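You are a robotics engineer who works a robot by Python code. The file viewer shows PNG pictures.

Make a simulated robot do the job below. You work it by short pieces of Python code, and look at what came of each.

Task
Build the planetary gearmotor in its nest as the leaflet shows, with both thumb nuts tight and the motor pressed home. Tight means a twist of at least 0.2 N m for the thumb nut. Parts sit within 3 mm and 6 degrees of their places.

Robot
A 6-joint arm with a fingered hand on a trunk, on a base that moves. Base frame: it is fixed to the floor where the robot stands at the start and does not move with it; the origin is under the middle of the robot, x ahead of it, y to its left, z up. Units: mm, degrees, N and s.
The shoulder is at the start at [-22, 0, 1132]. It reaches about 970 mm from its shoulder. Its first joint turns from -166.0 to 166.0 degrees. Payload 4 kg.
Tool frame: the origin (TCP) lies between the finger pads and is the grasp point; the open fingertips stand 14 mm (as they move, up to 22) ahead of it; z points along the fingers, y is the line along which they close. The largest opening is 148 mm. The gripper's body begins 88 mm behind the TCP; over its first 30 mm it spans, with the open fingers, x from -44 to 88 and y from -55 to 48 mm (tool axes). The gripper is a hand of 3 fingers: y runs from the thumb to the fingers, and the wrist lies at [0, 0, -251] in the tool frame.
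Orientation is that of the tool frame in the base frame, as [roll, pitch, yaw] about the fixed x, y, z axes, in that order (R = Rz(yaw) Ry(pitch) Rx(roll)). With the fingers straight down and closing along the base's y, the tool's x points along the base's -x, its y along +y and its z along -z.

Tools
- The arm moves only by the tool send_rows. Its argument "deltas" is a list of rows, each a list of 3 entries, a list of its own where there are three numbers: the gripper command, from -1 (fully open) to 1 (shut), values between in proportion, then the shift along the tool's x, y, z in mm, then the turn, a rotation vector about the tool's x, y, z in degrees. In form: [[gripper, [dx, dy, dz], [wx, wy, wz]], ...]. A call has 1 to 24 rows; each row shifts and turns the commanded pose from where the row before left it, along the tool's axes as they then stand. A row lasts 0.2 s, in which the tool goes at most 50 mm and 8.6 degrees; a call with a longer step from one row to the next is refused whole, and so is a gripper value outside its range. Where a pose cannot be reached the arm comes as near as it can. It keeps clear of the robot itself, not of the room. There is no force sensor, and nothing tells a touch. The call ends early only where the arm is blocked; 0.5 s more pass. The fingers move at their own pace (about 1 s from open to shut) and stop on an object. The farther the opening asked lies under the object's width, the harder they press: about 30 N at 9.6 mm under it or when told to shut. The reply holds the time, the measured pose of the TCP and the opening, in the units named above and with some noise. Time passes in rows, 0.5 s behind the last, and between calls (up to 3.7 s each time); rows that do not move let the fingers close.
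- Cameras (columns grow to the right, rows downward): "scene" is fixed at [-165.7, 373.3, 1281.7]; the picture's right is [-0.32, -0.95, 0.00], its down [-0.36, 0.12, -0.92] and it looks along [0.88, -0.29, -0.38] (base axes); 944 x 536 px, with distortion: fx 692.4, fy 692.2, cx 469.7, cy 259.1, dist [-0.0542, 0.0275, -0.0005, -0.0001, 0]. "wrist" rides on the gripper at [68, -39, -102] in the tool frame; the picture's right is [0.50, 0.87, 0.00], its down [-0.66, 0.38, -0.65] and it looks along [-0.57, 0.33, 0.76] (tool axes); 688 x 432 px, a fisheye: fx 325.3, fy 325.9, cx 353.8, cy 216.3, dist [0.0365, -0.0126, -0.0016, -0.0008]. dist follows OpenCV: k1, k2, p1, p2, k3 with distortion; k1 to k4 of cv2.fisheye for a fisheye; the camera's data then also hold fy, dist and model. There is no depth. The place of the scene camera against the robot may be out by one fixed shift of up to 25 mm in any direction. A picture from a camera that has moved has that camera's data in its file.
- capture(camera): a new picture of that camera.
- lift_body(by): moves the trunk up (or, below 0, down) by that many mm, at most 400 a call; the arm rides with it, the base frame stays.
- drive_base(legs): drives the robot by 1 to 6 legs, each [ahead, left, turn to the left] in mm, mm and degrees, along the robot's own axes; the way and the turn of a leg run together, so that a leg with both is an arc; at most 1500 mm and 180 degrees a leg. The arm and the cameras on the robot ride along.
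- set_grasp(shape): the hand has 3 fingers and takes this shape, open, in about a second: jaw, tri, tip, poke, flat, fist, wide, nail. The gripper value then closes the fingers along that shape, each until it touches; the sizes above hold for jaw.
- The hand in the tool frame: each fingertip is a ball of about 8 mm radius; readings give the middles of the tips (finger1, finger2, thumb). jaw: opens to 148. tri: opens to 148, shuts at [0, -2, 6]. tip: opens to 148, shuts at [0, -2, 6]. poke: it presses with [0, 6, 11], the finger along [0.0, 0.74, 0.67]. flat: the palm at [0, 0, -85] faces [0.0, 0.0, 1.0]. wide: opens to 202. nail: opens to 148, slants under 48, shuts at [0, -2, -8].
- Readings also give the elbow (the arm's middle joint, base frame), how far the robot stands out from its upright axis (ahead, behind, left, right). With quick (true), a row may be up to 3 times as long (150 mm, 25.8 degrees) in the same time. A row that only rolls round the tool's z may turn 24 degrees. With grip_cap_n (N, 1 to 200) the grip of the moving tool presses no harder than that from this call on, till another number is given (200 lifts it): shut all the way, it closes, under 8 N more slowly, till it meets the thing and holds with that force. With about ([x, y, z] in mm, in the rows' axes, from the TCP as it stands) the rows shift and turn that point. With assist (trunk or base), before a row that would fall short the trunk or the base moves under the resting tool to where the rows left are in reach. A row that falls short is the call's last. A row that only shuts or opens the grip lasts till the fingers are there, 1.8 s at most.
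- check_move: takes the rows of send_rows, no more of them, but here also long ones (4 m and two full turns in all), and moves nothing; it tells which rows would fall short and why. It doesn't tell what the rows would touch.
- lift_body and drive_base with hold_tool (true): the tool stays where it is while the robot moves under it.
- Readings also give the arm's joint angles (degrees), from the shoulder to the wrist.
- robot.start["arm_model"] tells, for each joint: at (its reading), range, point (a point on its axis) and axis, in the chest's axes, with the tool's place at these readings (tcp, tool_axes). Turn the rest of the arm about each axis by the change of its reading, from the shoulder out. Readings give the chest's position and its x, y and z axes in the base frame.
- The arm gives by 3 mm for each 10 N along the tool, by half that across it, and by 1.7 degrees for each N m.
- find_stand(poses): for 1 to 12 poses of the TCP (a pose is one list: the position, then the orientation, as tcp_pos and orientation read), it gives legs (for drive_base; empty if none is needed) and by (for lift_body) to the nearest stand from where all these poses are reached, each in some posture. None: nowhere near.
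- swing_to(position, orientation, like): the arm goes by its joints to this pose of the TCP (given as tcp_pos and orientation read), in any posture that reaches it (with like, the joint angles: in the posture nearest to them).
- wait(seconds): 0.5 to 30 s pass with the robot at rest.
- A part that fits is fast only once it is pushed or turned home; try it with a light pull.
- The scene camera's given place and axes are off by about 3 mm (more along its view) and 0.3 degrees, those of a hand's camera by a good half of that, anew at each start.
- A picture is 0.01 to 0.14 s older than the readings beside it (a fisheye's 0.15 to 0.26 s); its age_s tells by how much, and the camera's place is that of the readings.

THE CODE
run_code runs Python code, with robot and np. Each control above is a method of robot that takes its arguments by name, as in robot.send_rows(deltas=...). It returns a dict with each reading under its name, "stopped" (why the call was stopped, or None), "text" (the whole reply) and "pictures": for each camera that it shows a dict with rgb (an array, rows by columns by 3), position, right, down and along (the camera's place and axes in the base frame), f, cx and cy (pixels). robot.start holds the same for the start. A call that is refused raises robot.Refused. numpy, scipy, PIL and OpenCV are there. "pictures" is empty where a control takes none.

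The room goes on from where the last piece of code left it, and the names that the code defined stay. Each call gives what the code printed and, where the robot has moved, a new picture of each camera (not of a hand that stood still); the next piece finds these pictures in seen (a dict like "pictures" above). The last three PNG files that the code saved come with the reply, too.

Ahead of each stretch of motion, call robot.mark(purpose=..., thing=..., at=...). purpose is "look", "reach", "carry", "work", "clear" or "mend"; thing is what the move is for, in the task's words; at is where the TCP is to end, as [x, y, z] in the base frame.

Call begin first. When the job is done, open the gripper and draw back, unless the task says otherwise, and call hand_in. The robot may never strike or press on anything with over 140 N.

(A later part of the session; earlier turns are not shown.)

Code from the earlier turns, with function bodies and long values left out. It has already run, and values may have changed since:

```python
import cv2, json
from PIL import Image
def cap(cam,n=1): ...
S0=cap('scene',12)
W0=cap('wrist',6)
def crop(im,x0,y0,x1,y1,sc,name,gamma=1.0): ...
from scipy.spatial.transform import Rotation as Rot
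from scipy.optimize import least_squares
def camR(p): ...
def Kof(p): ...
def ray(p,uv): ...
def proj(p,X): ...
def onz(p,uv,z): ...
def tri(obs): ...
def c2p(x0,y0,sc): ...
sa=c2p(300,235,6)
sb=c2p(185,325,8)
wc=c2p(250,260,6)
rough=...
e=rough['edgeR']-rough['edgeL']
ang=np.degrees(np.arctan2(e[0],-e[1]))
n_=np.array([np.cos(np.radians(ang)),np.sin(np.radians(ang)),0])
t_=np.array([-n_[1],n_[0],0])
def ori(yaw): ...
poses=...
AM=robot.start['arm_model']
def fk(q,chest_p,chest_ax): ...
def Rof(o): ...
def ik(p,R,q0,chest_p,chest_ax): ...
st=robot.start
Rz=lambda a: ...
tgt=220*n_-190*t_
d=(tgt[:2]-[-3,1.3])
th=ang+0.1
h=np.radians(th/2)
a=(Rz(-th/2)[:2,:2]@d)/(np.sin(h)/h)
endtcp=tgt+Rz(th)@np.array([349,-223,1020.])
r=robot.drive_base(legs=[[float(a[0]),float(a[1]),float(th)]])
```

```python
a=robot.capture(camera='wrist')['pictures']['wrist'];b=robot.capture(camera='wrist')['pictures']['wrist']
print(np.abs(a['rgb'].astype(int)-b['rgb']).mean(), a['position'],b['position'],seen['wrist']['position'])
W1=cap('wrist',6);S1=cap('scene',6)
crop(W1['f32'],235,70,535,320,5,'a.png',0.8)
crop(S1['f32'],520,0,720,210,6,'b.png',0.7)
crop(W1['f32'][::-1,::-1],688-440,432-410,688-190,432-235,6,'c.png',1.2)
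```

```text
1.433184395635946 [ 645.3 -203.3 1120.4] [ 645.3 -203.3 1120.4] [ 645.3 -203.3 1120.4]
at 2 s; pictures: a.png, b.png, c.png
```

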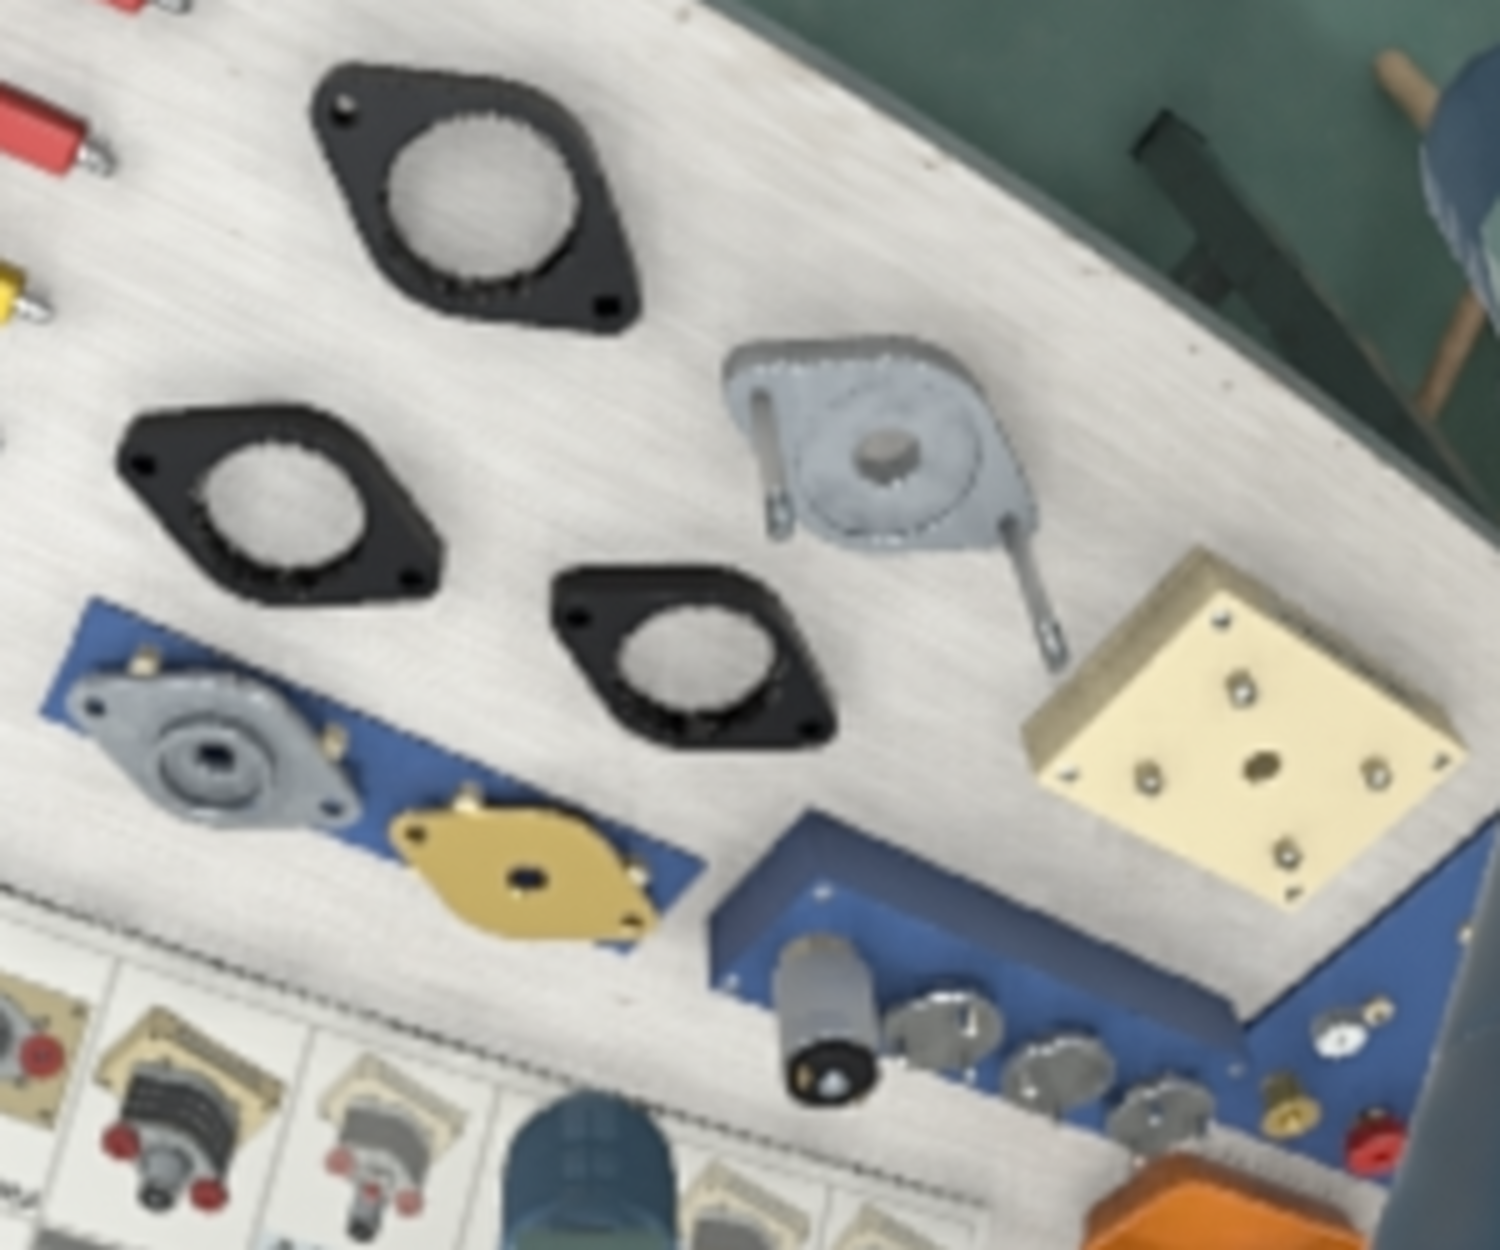

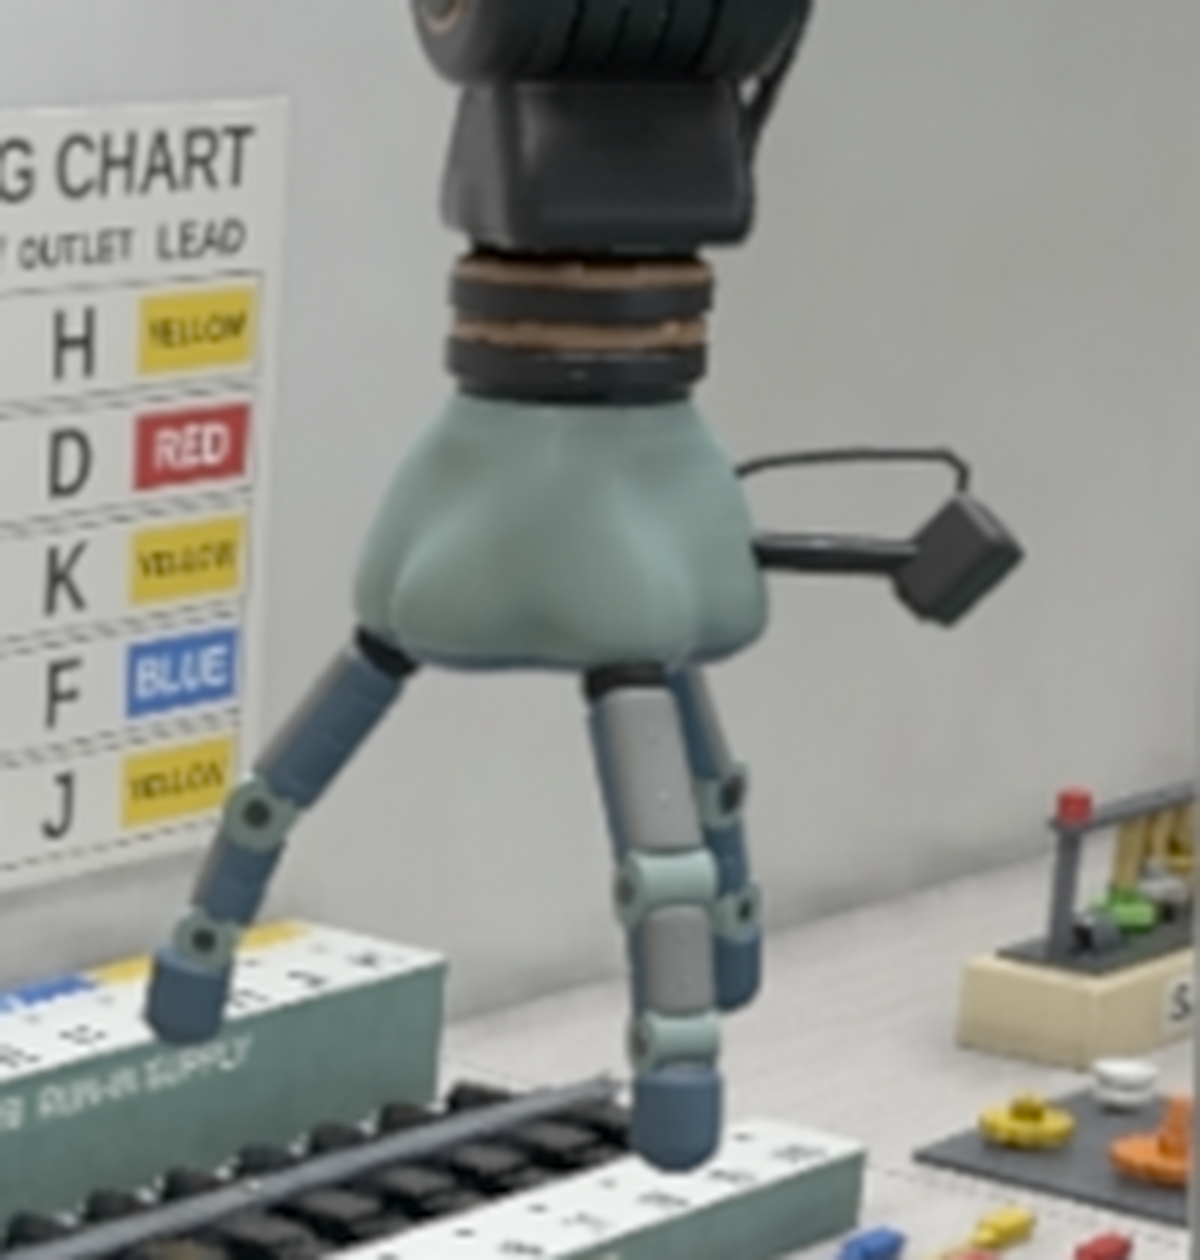

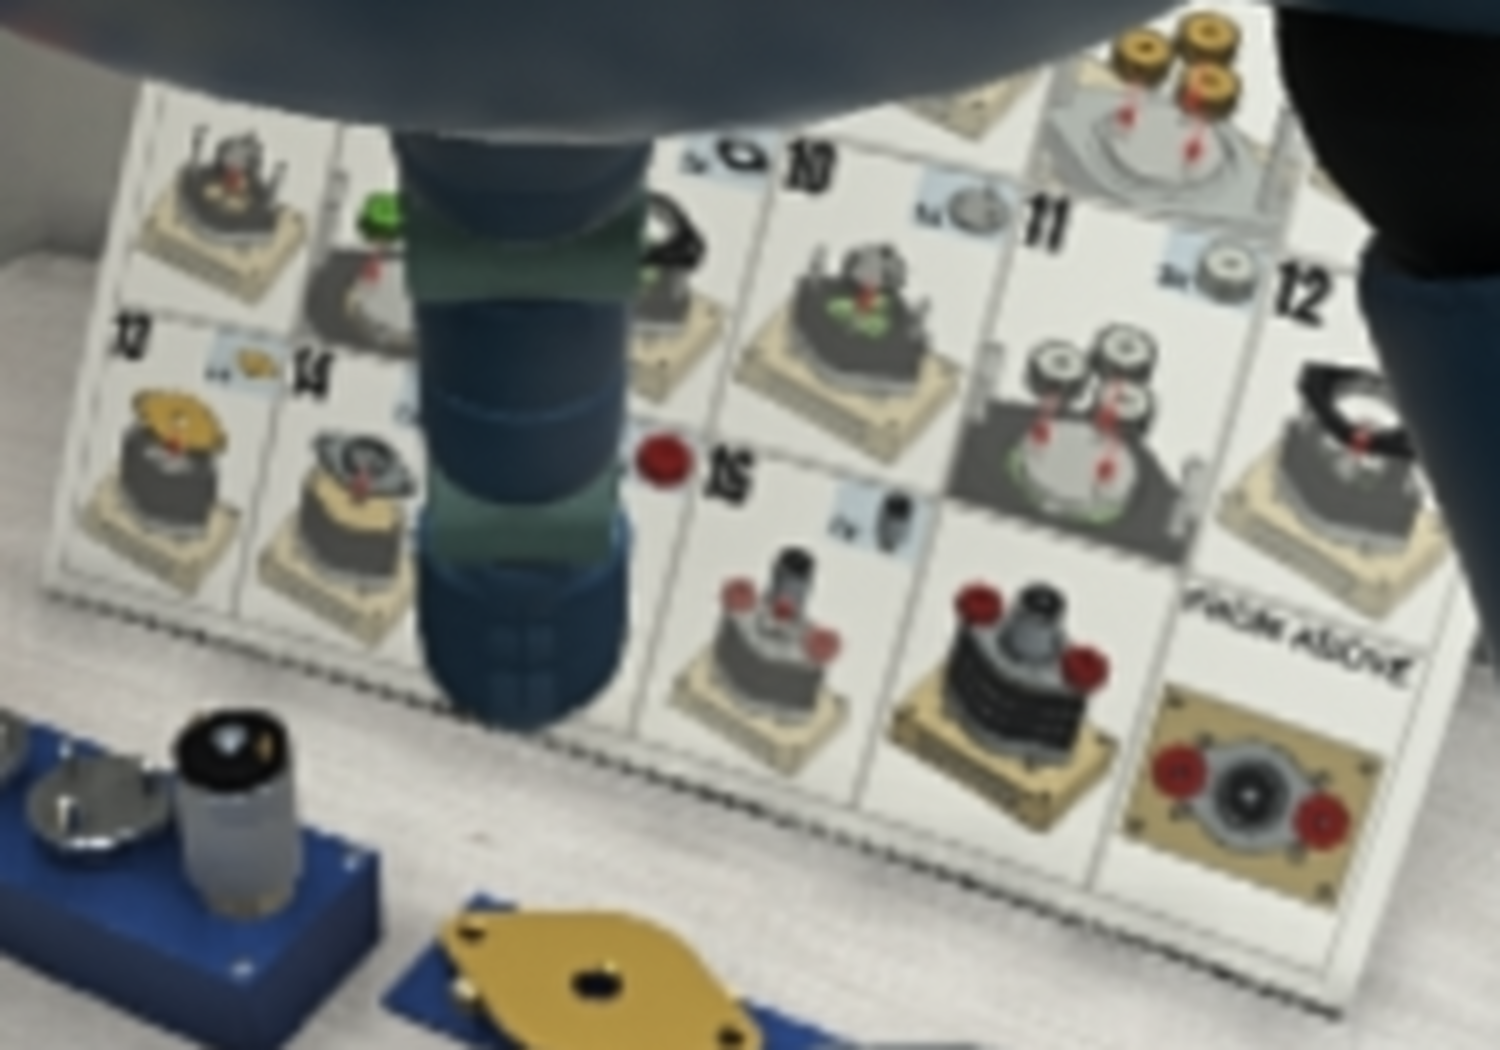

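```python
VIEWS={'S':S0,'W0':W0,'W1':W1}
OBS={}   # name -> {view:(u,v)}
def add(view,f,**kw):
    for k,uv in kw.items(): OBS.setdefault(k,{})[view]=f(*uv)
add('S',sa,nh=(779,638),nsFL=(701,759),nsFR=(1018,617),nsBL=(535,657),nsBR=(848,528),nbFR=(1058,697),nbFL=(703,860),
    pFL=(731,686),pFR=(926,601),pBL=(631,628),pBR=(824,546),mtop=(688,200),bsFR=(795,372),bsFL=(229,588),
    hc=(1270,508),hsL=(1175,548),hsR=(1362,456),htL=(1180,350),htR=(1367,257),
    rAL=(968,440),rBL=(1243,305),rBR=(1411,237),rCL=(1472,413),rCR=(1680,349),gc=(853,299),gR=(945,262),gL=(757,335),mL=(1014,227),mR=(1188,164))
add('S',sb,w3=(1073,257),bush=(928,153),n2=(640,256))
add('W0',wc,nh=(1122,339),nsFL=(1296,289),nsFR=(1004,285),nsBL=(1234,388),nsBR=(957,388),nbFL=(1305,217),nbFR=(979,213),mtop=(845,645),bsFR=(808,498),w3=(1394,436),bush=(1384,498),mR=(236,498),mL=(434,510))
w1=c2p(235,70,5)
add('W1',w1,nh=(1262,767),nsFL=(1440,762),nsFR=(1221,619),nsBL=(1293,893),nsBR=(1069,775),nbFR=(1200,546),
    pFL=(1379,777),pFR=(1244,693),pBL=(1289,857),pBR=(1151,782),mtop=(832,1078),bsFR=(823,890),bsFL=(1235,1070),
    hc=(887,455),hsL=(1009,523),hsR=(761,396),htL=(1056,665),htR=(780,532),
    rAL=(811,729),rAR=(578,617),rBL=(412,579),rBR=(143,464),rCL=(608,305),rCR=(343,109),gc=(527,879),gR=(416,833),gL=(631,921),mL=(332,807),mR=(94,707),w3=(1342,1041),bush=(1291,1118),n2=(1381,1157))
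def adj(p,x,isS):
    q=dict(p); R=camR(p)
    q['position']=p['position']+R@x[:3]; R2=R@Rot.from_rotvec(np.radians(x[3:6])).as_matrix()
    q['right'],q['down'],q['along']=R2.T
    return q
CAL={'S':np.zeros(6),'W':np.zeros(6)}
def ba(verbose=True,sig=0.35):
    names=[k for k,v in OBS.items() if len(v)>=2]; wv=[v for v in VIEWS if v[0]!='S']
    def cams(x):
        C={}
        for v in VIEWS:
            if v[0]=='S': C[v]=adj(VIEWS[v],x[:6],1)
            else: C[v]=adj(adj(VIEWS[v],x[6:12],0),x[12+6*wv.index(v):18+6*wv.index(v)],0)
        return C
    n0=12+6*len(wv)
    x0=np.r_[CAL['S'],CAL['W'],np.zeros(6*len(wv))]
    C=cams(x0)
    x0=np.r_[x0,np.concatenate([tri([(C[v],uv) for v,uv in OBS[k].items()])[0] for k in names])]
    byv={v:[(i,OBS[k][v]) for i,k in enumerate(names) if v in OBS[k]] for v in VIEWS}
    def f(x):
        C=cams(x);P=x[n0:].reshape(-1,3);res=[]
        for v,l in byv.items():
            if l: res.append(((proj(C[v],P[[i for i,_ in l]])-np.array([u for _,u in l]))/sig).ravel())
        res+= [x[:3]/14,x[3:6]/0.3,x[6:9]/1.8,x[9:12]/0.2]
        for j,v in enumerate(wv):
            s=3 if v=='W0' else 1
            res+=[x[12+6*j:15+6*j]/(0.4*s),x[15+6*j:18+6*j]/(0.05*s)]
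        return np.concatenate(res)
    s=least_squares(f,x0,loss='soft_l1',f_scale=2)
    x=s.x;C=cams(x);P=dict(zip(names,x[n0:].reshape(-1,3)))
    CAL['S']=x[:6];CAL['W']=x[6:12]
    if verbose:
        print('S',x[:6],'W',x[6:12]); 
        for j,v in enumerate(wv): print(v,x[12+6*j:18+6*j])
        for k in names: print(k,P[k],{v:round(float(np.linalg.norm(proj(C[v],P[k])[0]-uv)),1) for v,uv in OBS[k].items()})
    return C,P
C,P=ba()
for a,b in [('hsL','hsR'),('htL','htR'),('rBL','rBR'),('rCL','rCR'),('gL','gR'),('mL','mR'),('pFL','pFR'),('pBL','pBR'),('pFL','pBL'),('pFR','pBR'),('nsFL','nsFR'),('nsBL','nsBR')]:
    d=P[a]-P[b]; print(a,b,round(np.linalg.norm(d),1),round(np.degrees(np.arctan2(d[1],d[0]))-90,1),(P[a]+P[b])/2)
```

```text
S [13.9   2.97 -3.44 -0.16  0.05 -0.05] W [ 0.19 -0.03 -0.06  0.08  0.02 -0.02]
W0 [ 0.33 -0.35  0.63  0.05  0.04 -0.  ]
W1 [-0.03  0.04 -0.07 -0.   -0.   -0.  ]
nh [658.88 142.78 797.24] {'S': 0.1, 'W0': 0.2, 'W1': 0.1}
nsFL [610.75 174.25 797.75] {'S': 0.2, 'W0': 0.2, 'W1': 0.1}
nsFR [650.41  86.2  797.44] {'S': 0.0, 'W0': 0.4, 'W1': 0.3}
nsBL [667.15 199.83 797.58] {'S': 0.1, 'W0': 0.4, 'W1': 0.2}
nsBR [707.   111.99 797.36] {'S': 0.1, 'W0': 0.1, 'W1': 0.1}
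nbFR [646.65  77.62 776.42] {'S': 0.3, 'W0': 0.2, 'W1': 0.3}
nbFL [602.32 176.41 776.14] {'S': 0.3, 'W0': 0.4}
pFL [629.58 161.96 803.51] {'S': 0.1, 'W1': 0.2}
pFR [653.85 107.83 803.44] {'S': 0.2, 'W1': 0.2}
pBL [663.43 177.14 803.19] {'S': 0.2, 'W1': 0.2}
pBR [687.92 123.04 803.27] {'S': 0.3, 'W1': 0.3}
mtop [798.01 127.6  850.21] {'S': 0.4, 'W0': 0.1, 'W1': 0.4}
bsFR [782.52 104.25 804.55] {'S': 0.1, 'W0': 0.1, 'W1': 0.1}
bsFL [710.95 264.27 804.62] {'S': 0.3, 'W1': 0.4}
hc [702.63   0.63 786.51] {'S': 0.1, 'W1': 0.1}
hsL [685.96  33.13 789.1 ] {'S': 0.1, 'W1': 0.1}
hsR [718.8  -31.41 788.65] {'S': 0.0, 'W1': 0.0}
htL [686.53  33.25 844.29] {'S': 0.7, 'W1': 0.5}
htR [719.78 -31.45 845.05] {'S': 0.2, 'W1': 0.1}
rAL [761.    63.3  788.24] {'S': 0.0, 'W1': 0.0}
rBL [818.19 -36.85 787.75] {'S': 0.1, 'W1': 0.1}
rBR [ 850.8 -102.2  786.4] {'S': 0.2, 'W1': 0.2}
rCL [734.96 -70.24 787.49] {'S': 0.1, 'W1': 0.1}
rCR [ 753.6  -141.38  787.5 ] {'S': 0.0, 'W1': 0.0}
gc [858.96  66.31 787.02] {'S': 0.1, 'W1': 0.1}
gR [874.47  33.57 786.76] {'S': 0.3, 'W1': 0.2}
gL [843.97  98.63 787.25] {'S': 0.2, 'W1': 0.2}
mL [884.92   9.31 790.07] {'S': 0.2, 'W0': 0.4, 'W1': 0.1}
mR [914.99 -56.57 790.01] {'S': 0.1, 'W0': 0.3, 'W1': 0.1}
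w3 [675.95 296.66 790.34] {'S': 0.1, 'W0': 0.2, 'W1': 0.2}
bush [704.1  317.64 798.93] {'S': 0.1, 'W0': 0.3, 'W1': 0.2}
n2 [681.47 367.89 800.2 ] {'S': 0.0, 'W1': 0.0}
hsL hsR 72.4 27.0 [702.38   0.86 788.87]
htL htR 72.7 27.2 [703.15   0.9  844.67]
rBL rBR 73.0 26.5 [834.5  -69.53 787.08]
rCL rCR 73.5 14.7 [ 744.28 -105.81  787.5 ]
gL gR 71.9 25.1 [859.22  66.1  787.  ]
mL mR 72.4 24.5 [899.95 -23.63 790.04]
pFL pFR 59.3 24.1 [641.72 134.89 803.48]
pBL pBR 59.4 24.4 [675.68 150.09 803.23]
pFL pBL 37.1 -245.8 [646.51 169.55 803.35]
pFR pBR 37.3 -245.9 [670.89 115.43 803.36]
nsFL nsFR 96.6 24.3 [630.58 130.23 797.6 ]
nsBL nsBR 96.5 24.4 [687.08 155.91 797.47]
at 2 s; pictures: none, as the robot has not moved
```

```python
HB=24.3
def rect(p,cen,z,half,sc=12,head=HB,gamma=0.8,grid=10,halfv=None):
    # picture: up = away from the robot (u), left = v
    hv=halfv or half
    n=np.array([np.cos(np.radians(head)),np.sin(np.radians(head)),0]);t=np.array([-n[1],n[0],0])
    H=int(2*half*sc);Wd=int(2*hv*sc)
    jj,ii=np.meshgrid(np.arange(Wd),np.arange(H))
    X=np.array([cen[0],cen[1],z])+(half-(ii[...,None]+.5)/sc)*n+(hv-(jj[...,None]+.5)/sc)*t
    uv=proj(p,X.reshape(-1,3)).reshape(H,Wd,2).astype(np.float32)
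    im=cv2.remap(p.get('f32',p['rgb']).astype(np.float32),uv[...,0],uv[...,1],cv2.INTER_CUBIC)
    im=(255*(np.clip(im,0,255)/255)**gamma).astype(np.uint8).copy()
    if grid:
        ov=im.copy()
        for g in np.arange(-200,201,grid):
            col=(255,0,0) if g==0 else (0,255,255)
            cv2.line(ov,(int((hv+g)*sc),0),(int((hv+g)*sc),H),col,1);cv2.line(ov,(0,int((half+g)*sc)),(Wd,int((half+g)*sc)),col,1)
        im=cv2.addWeighted(ov,0.45,im,0.55,0)
    return im
def sv(im,name): Image.fromarray(im).save(name)
A=rect(C['W1'],(702.5,.7),788.8,40,8,27.1,halfv=55);B=rect(C['W1'],(744.3,-105.8),787.5,40,8,14.7,halfv=55,gamma=.5)
D=rect(C['W1'],(658.9,142.8),797.4,40,8,halfv=55);E=rect(C['W1'],(900,-23.6),790,40,8,halfv=55)
sv(np.vstack([np.hstack([A,B]),np.hstack([D,E])]),'a.png')
```

```text
at 2 s; pictures: a.png
```

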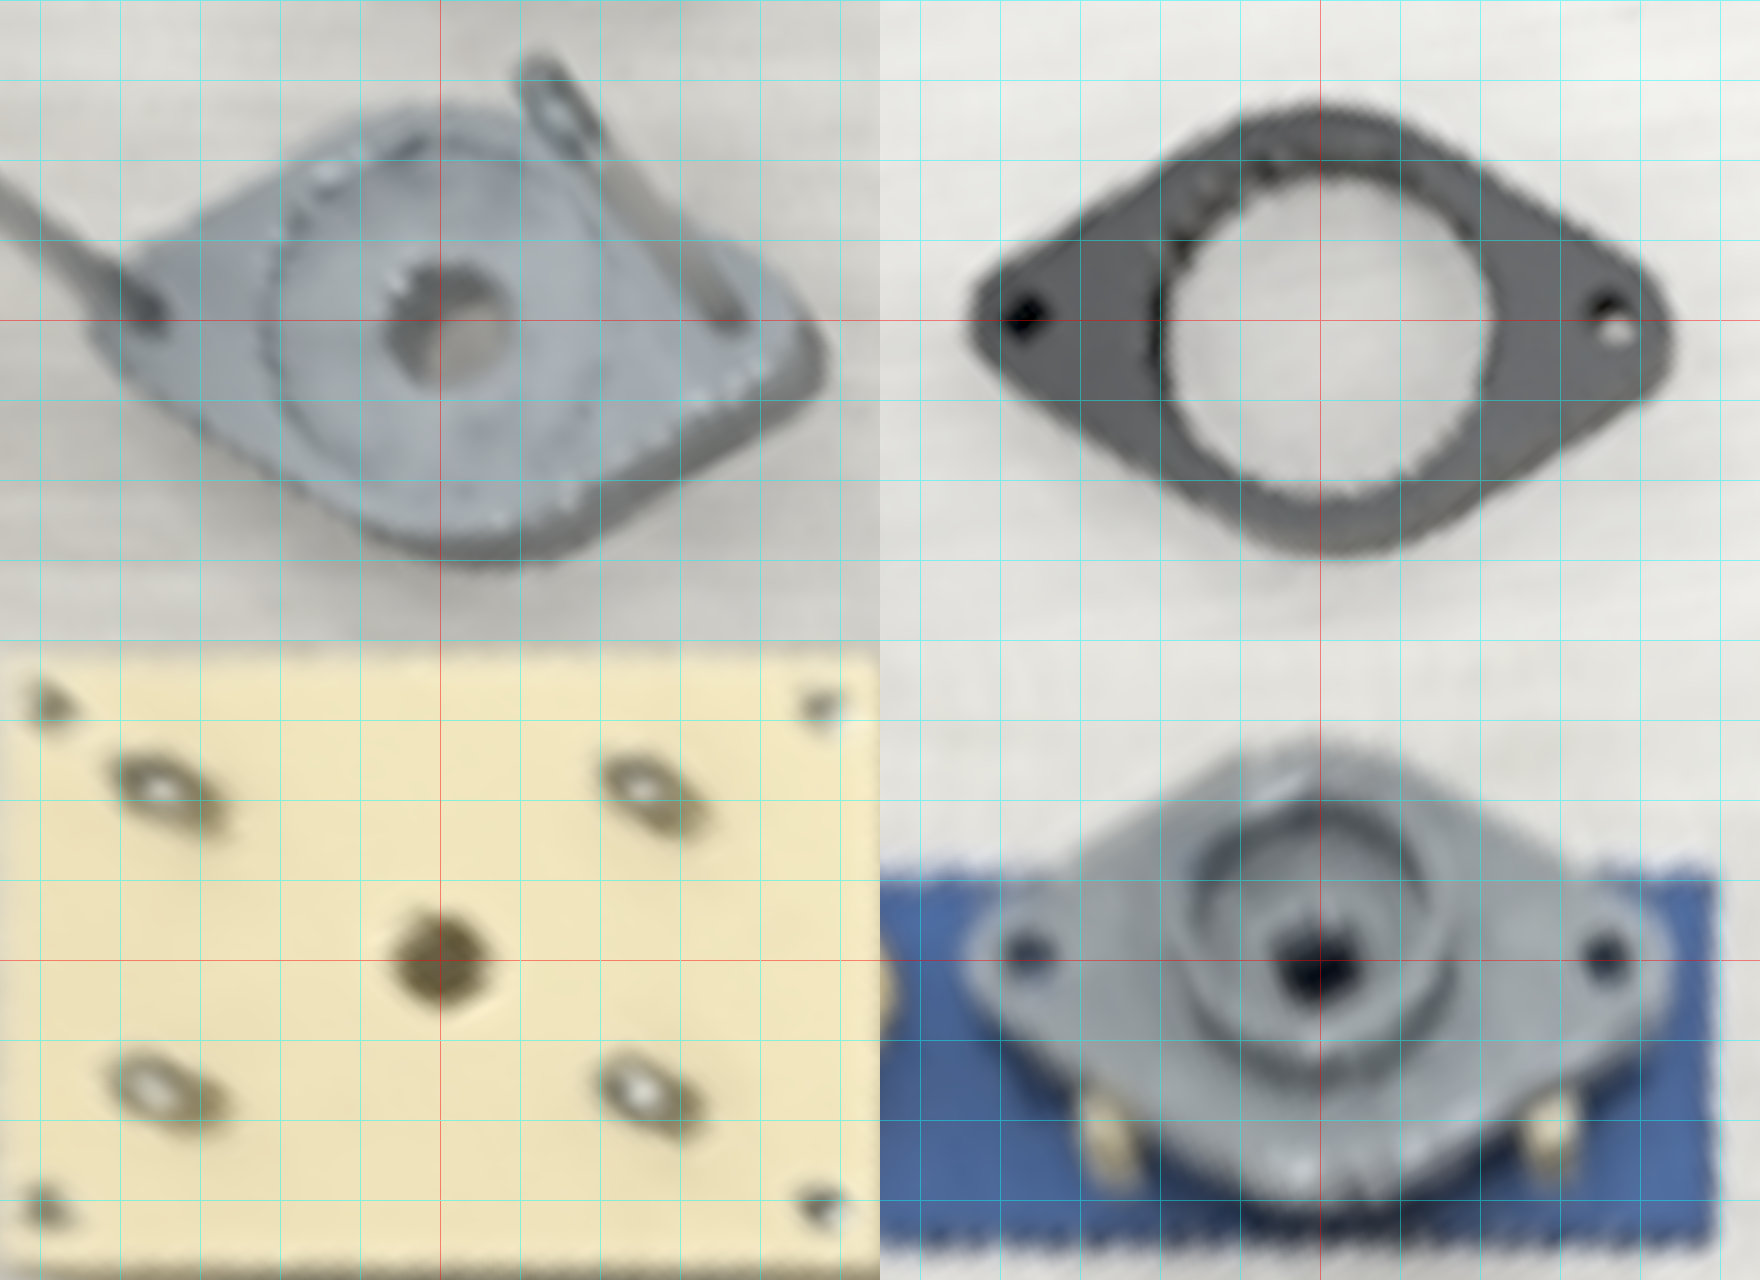

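```python
class St: pass
G=St(); G.p=np.array([688.9,-138.4,1018.0]); G.R=Rof([180,0,-155.4]); G.g=-1.0; G.last=None; G.log=[]
def gw(w): return float(np.clip(1-2*w/148.,-1,1))
def Ryaw(y): return Rof([180,0,y])
def yaw_of(R): return np.degrees(np.arctan2(R[1,0],R[0,0]))%360
def U(h): return np.array([np.cos(np.radians(h)),np.sin(np.radians(h)),0])
def rows_from(poses,p=None,R=None):
    p=G.p if p is None else p; R=G.R if R is None else R; rows=[]
    for (q,Q,g) in poses:
        rows.append([float(g),[float(x) for x in R.T@(q-p)],[float(x) for x in np.degrees(Rot.from_matrix(R.T@Q).as_rotvec())]])
        p,R=q,Q
    return rows
def show(r):
    mp=np.array(r['tcp_pos']); dR=np.degrees(Rot.from_matrix(Rof(r['orientation'])@G.R.T).as_rotvec())
    print('t',r['time'],'tcp',mp,'cmd',G.p,'err',mp-G.p,'rot err',dR,'yaw',round(yaw_of(G.R),1),'w',r['width'],'stopped',r['stopped'])
    print('   tips',r['fingertips'],'q',r['joint angles'])
def send(poses,quiet=False,**kw):
    for i in range(0,len(poses),24):
        ch=poses[i:i+24]
        r=robot.send_rows(deltas=rows_from(ch),**kw)
        G.p,G.R,G.g=np.array(ch[-1][0],float),ch[-1][1],ch[-1][2]; G.last=r
        G.log.append((G.p.copy(),G.R.copy(),G.g,{k:v for k,v in r.items() if k!='pictures'}))
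        if r['stopped']: print('STOPPED',r['text']); break
    if not quiet: show(r)
    return r
def plan(wps,vmax=42,wmax=8.0,acc=14,blend=18,vend=None):
    """wps: list of dict(p,R|yaw,w|g,v). Flowing path with rounded corners; v = most mm per row on the way to that point."""
    Ps=[G.p];Rs=[G.R];gs=[G.g];vs=[]
    for w in wps:
        Ps.append(np.array(w.get('p',Ps[-1]),float))
        Rs.append(w['R'] if 'R' in w else Ryaw(w['yaw']) if 'yaw' in w else Rs[-1])
        gs.append(gw(w['w']) if 'w' in w else w.get('g',gs[-1])); vs.append(w.get('v',vmax))
    n=len(wps); L=[np.linalg.norm(Ps[i+1]-Ps[i]) for i in range(n)]
    rv=[Rot.from_matrix(Rs[i].T@Rs[i+1]).as_rotvec() for i in range(n)]
    Le=[max(L[i],np.degrees(np.linalg.norm(rv[i]))/wmax*vs[i],1e-3) for i in range(n)]
    cum=np.r_[0,np.cumsum(Le)]; N=max(200,int(cum[-1]*5)); s=np.linspace(0,cum[-1],N)
    seg=np.clip(np.searchsorted(cum,s,side='right')-1,0,n-1); fr=(s-cum[seg])/np.array(Le)[seg]
    Pa=np.array(Ps); X=Pa[seg]+(Pa[seg+1]-Pa[seg])*fr[:,None]
    for i in range(1,n):
        b=min(wps[i-1].get('b',blend),Le[i-1]*.5,Le[i]*.5)
        if b<=0: continue
        m=np.abs(s-cum[i])<b; t=((s[m]-cum[i]+b)/(2*b))[:,None]
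        A=Pa[i]+(Pa[i-1]-Pa[i])*b/Le[i-1];B=Pa[i]+(Pa[i+1]-Pa[i])*b/Le[i]
        X[m]=(1-t)**2*A+2*t*(1-t)*Pa[i]+t**2*B
    v=np.array(vs,float)[seg]; ds=s[1]-s[0]; v[0]=min(v[0],acc*.5); v[-1]=min(v[-1],vend or acc*.3)
    for i in range(1,n):
        if wps[i-1].get('b',blend)<=0: 
            j=np.argmin(abs(s-cum[i])); v[j]=min(v[j],acc*.3)
    for i in range(1,N): v[i]=min(v[i],np.sqrt(v[i-1]**2+2*acc*ds))
    for i in range(N-2,-1,-1): v[i]=min(v[i],np.sqrt(v[i+1]**2+2*acc*ds))
    T=np.r_[0,np.cumsum(ds/((v[1:]+v[:-1])/2))]; K=max(1,int(np.ceil(T[-1])))
    out=[]
    for k in range(1,K+1):
        sk=np.interp(T[-1]*k/K,T,s); i=min(max(np.searchsorted(cum,sk,side='right')-1,0),n-1); f=min(1,(sk-cum[i])/Le[i])
        out.append((np.array([np.interp(sk,s,X[:,j]) for j in range(3)]),Rs[i]@Rot.from_rotvec(rv[i]*f).as_matrix(),gs[i]+(gs[i+1]-gs[i])*f))
    return out
def mark(purpose,thing,at): robot.mark(purpose=purpose,thing=thing,at=[round(float(x),1) for x in at])
def go(purpose,thing,wps,kw={},**k):
    ps=plan(wps,**k); mark(purpose,thing,ps[-1][0]); return send(ps,**kw)
def W(name=None,n=4):
    p=cap('wrist',n)
    p['tcp']=np.array(G.last['tcp_pos']);p['ori']=G.last['orientation'];p['cmd']=(G.p.copy(),G.R.copy())
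    if name: VIEWS[name]=p
    return p
hc=np.array([702.5,0.7,0]); gp=hc+2.3*U(27.1)
r=go('reach','output housing',[dict(p=gp+[0,0,872],yaw=237.1,w=82)])
W2=W('W2'); print(W2['position'], G.p+G.R@[68,-39,-102])
crop(W2['f32'],170,10,540,400,4,'a.png',0.9)
```

```text
t 4.4 tcp [704.2   0.2 871.3] cmd [704.55   1.75 872.  ] err [-0.35 -1.55 -0.7 ] rot err [-0.31  0.08  0.2 ] yaw 237.1 w 78.0 stopped None
   tips [[38.3, 22.1, 5.8], [-39.1, 22.6, 6.2], [-0.1, -49.0, 5.6]] q [12.7, 29.9, 0.0, 114.4, 2.9, 28.9, -137.7]
[701.9 -76.2 975.2] [700.36 -76.53 974.  ]
at 4 s; pictures: scene, wrist, a.png
```

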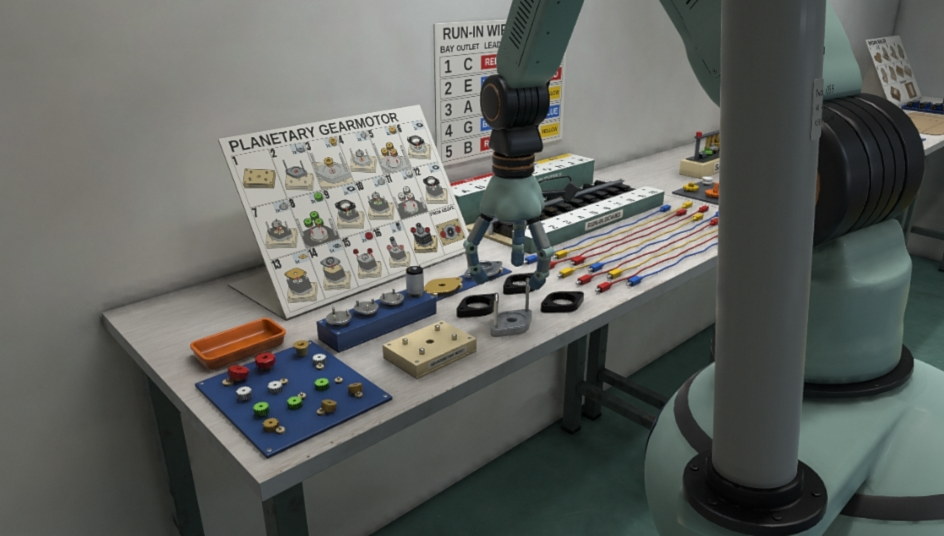

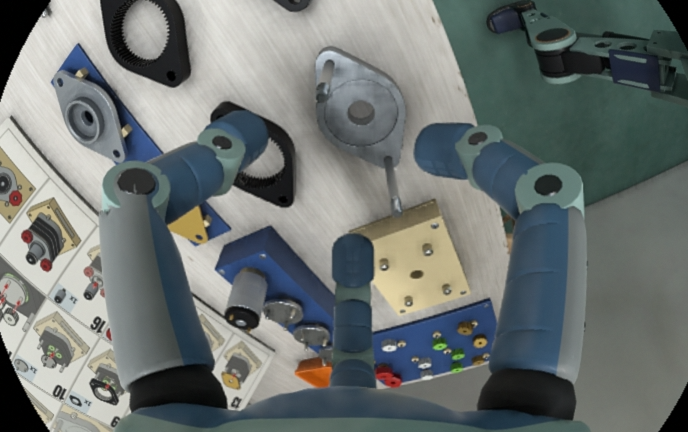

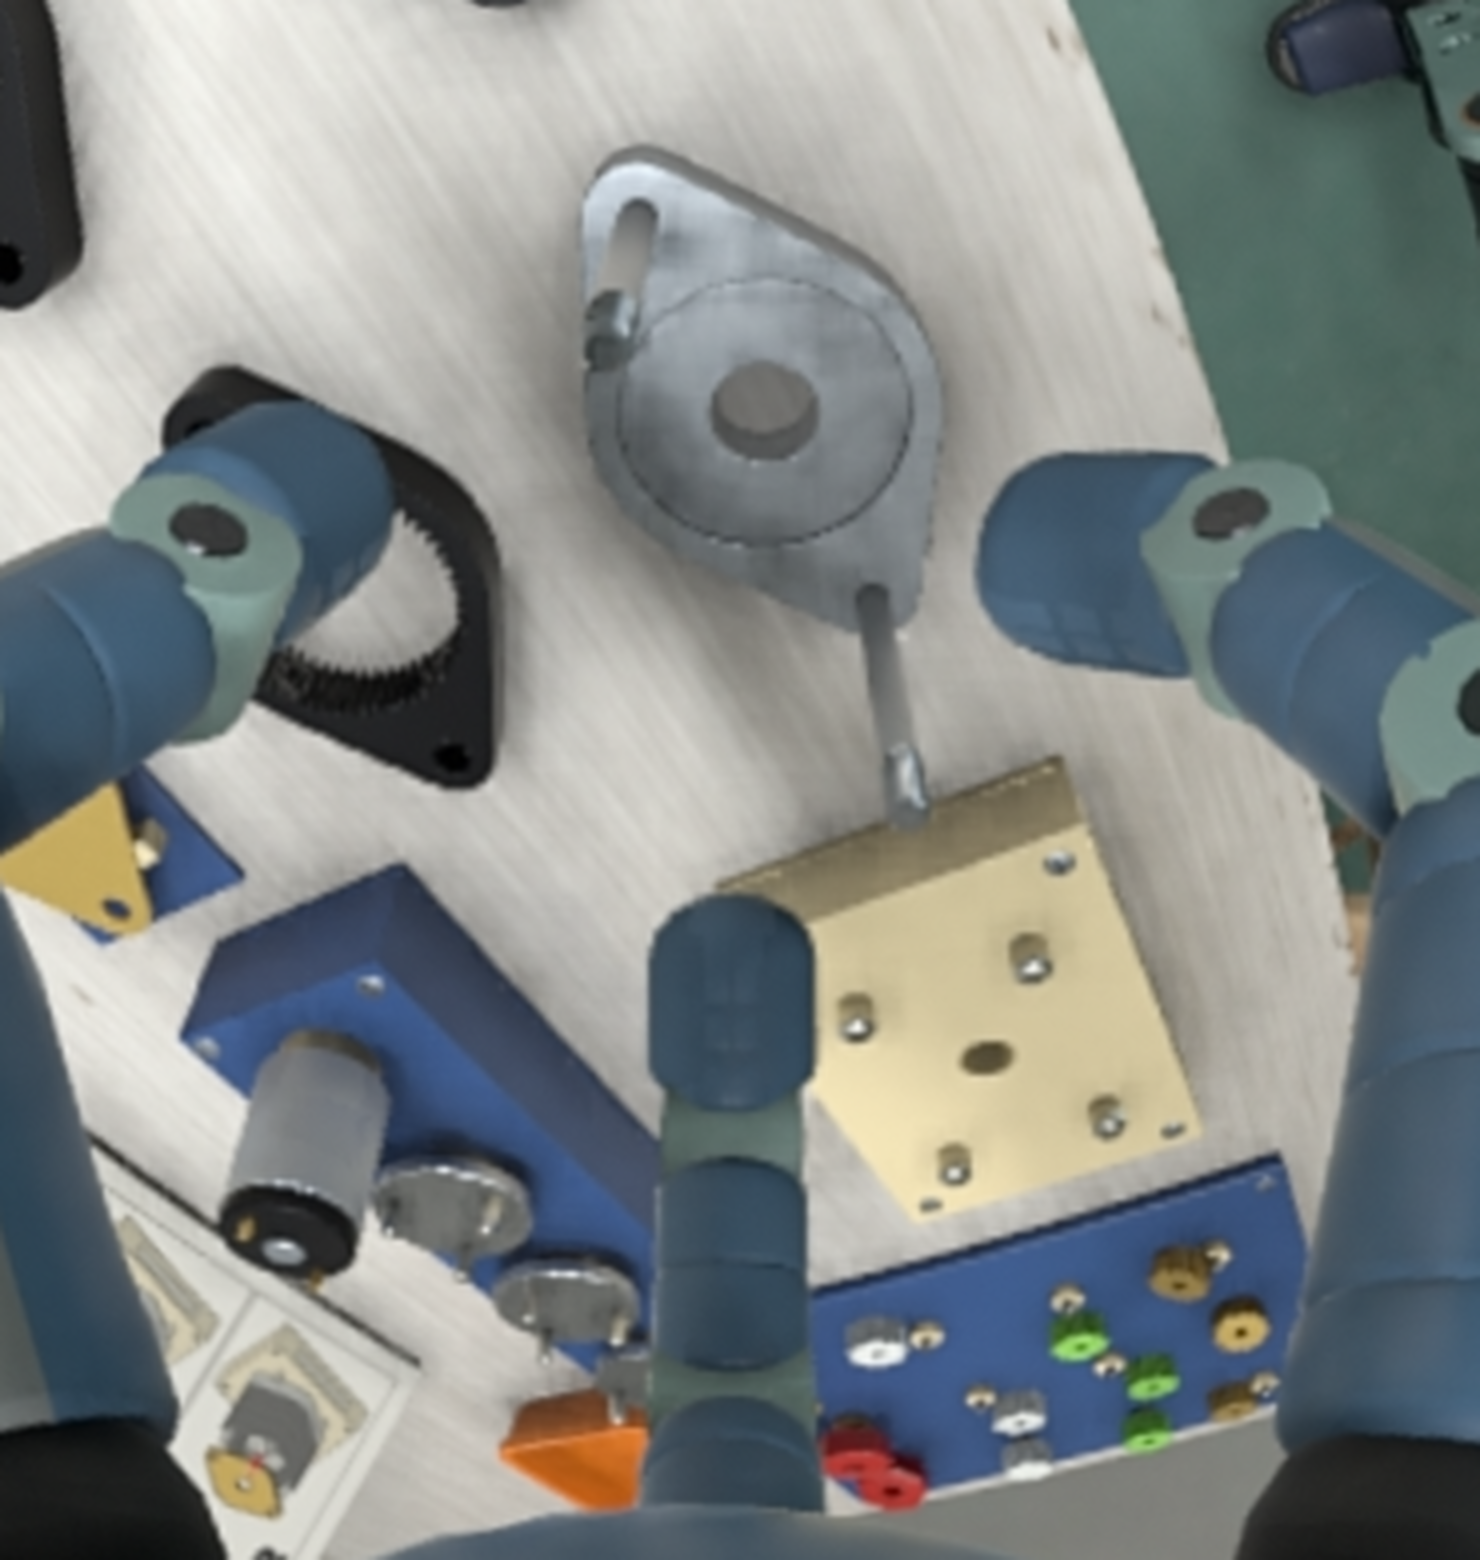

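```python
for i in range(3):
    r=robot.wait(seconds=0.5); show(r)
    p=robot.capture(camera='wrist')['pictures']['wrist']
    Rm=Rof(r['orientation'])
    print('   cam',p['position'],'in tool(meas)',Rm.T@(p['position']-r['tcp_pos']),'axes',(Rm.T@camR(p)).T.round(3).tolist())
print('start',Rof(st['orientation']).T@(W0['position']-st['tcp_pos']),(Rof(st['orientation']).T@camR(W0)).T.round(4).tolist())
```

```text
t 4.9 tcp [704.1   0.  871.5] cmd [704.55   1.75 872.  ] err [-0.45 -1.75 -0.5 ] rot err [-0.22  0.02  0.2 ] yaw 237.1 w 81.1 stopped None
   tips [[41.8, 23.7, 6.2], [-41.8, 24.0, 5.5], [-0.1, -49.0, 5.6]] q [12.8, 29.9, 0.0, 114.5, 3.0, 28.8, -137.8]
   cam [701.8 -76.5 975.3] in tool(meas) [  65.98  -39.57 -103.5 ] axes [[0.5, 0.866, -0.001], [-0.654, 0.377, -0.656], [-0.567, 0.329, 0.755]]
t 5.4 tcp [704.1   0.  871.5] cmd [704.55   1.75 872.  ] err [-0.45 -1.75 -0.5 ] rot err [-0.22  0.02  0.2 ] yaw 237.1 w 81.2 stopped None
   tips [[41.8, 23.7, 6.2], [-41.8, 24.0, 5.5], [-0.1, -49.0, 5.6]] q [12.8, 29.9, 0.0, 114.5, 3.0, 28.8, -137.8]
   cam [701.8 -76.5 975.3] in tool(meas) [  65.98  -39.57 -103.5 ] axes [[0.5, 0.866, -0.001], [-0.654, 0.377, -0.656], [-0.567, 0.329, 0.755]]
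t 5.9 tcp [704.1   0.  871.5] cmd [704.55   1.75 872.  ] err [-0.45 -1.75 -0.5 ] rot err [-0.22  0.02  0.2 ] yaw 237.1 w 81.2 stopped None
   tips [[41.8, 23.7, 6.2], [-41.8, 24.0, 5.5], [-0.1, -49.0, 5.6]] q [12.8, 29.9, 0.0, 114.5, 3.0, 28.8, -137.8]
   cam [701.8 -76.5 975.3] in tool(meas) [  65.98  -39.57 -103.5 ] axes [[0.5, 0.866, -0.001], [-0.654, 0.377, -0.656], [-0.567, 0.329, 0.755]]
start [  66.13  -38.24 -102.07] [[0.5015, 0.8652, 0.0023], [-0.654, 0.3809, -0.6536], [-0.5664, 0.3263, 0.7568]]
at 6 s; pictures: scene, wrist
```

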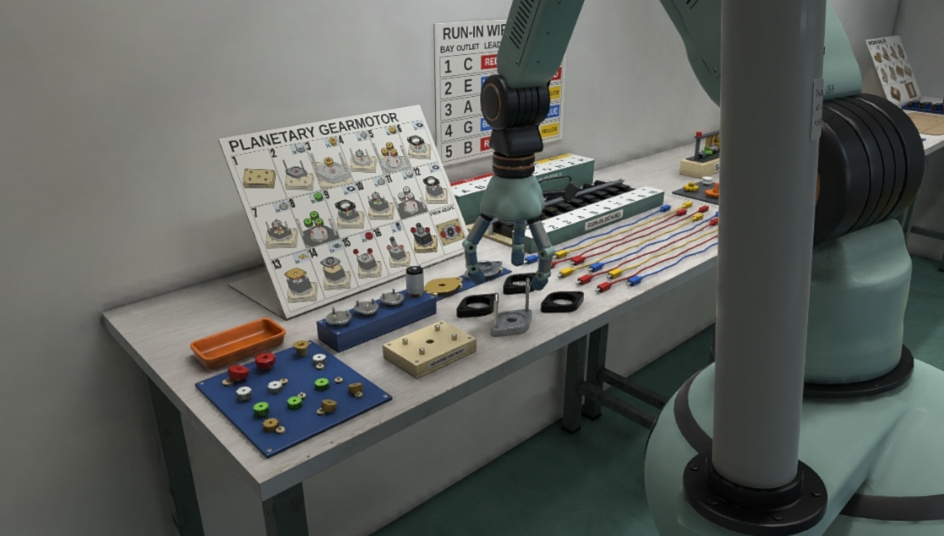

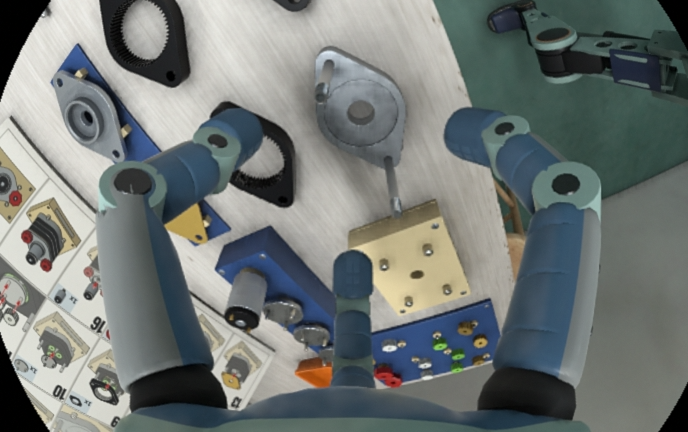

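```python
G.last=r
W2=W('W2',6)
crop(W2['f32'],290,30,510,330,6,'a.png',0.9)
crop(W2['f32'],30,0,330,340,5,'b.png',0.8)
crop(W2['f32'],370,290,510,400,10,'c.png',0.8)
```

```text
at 6 s; pictures: a.png, b.png, c.png
```

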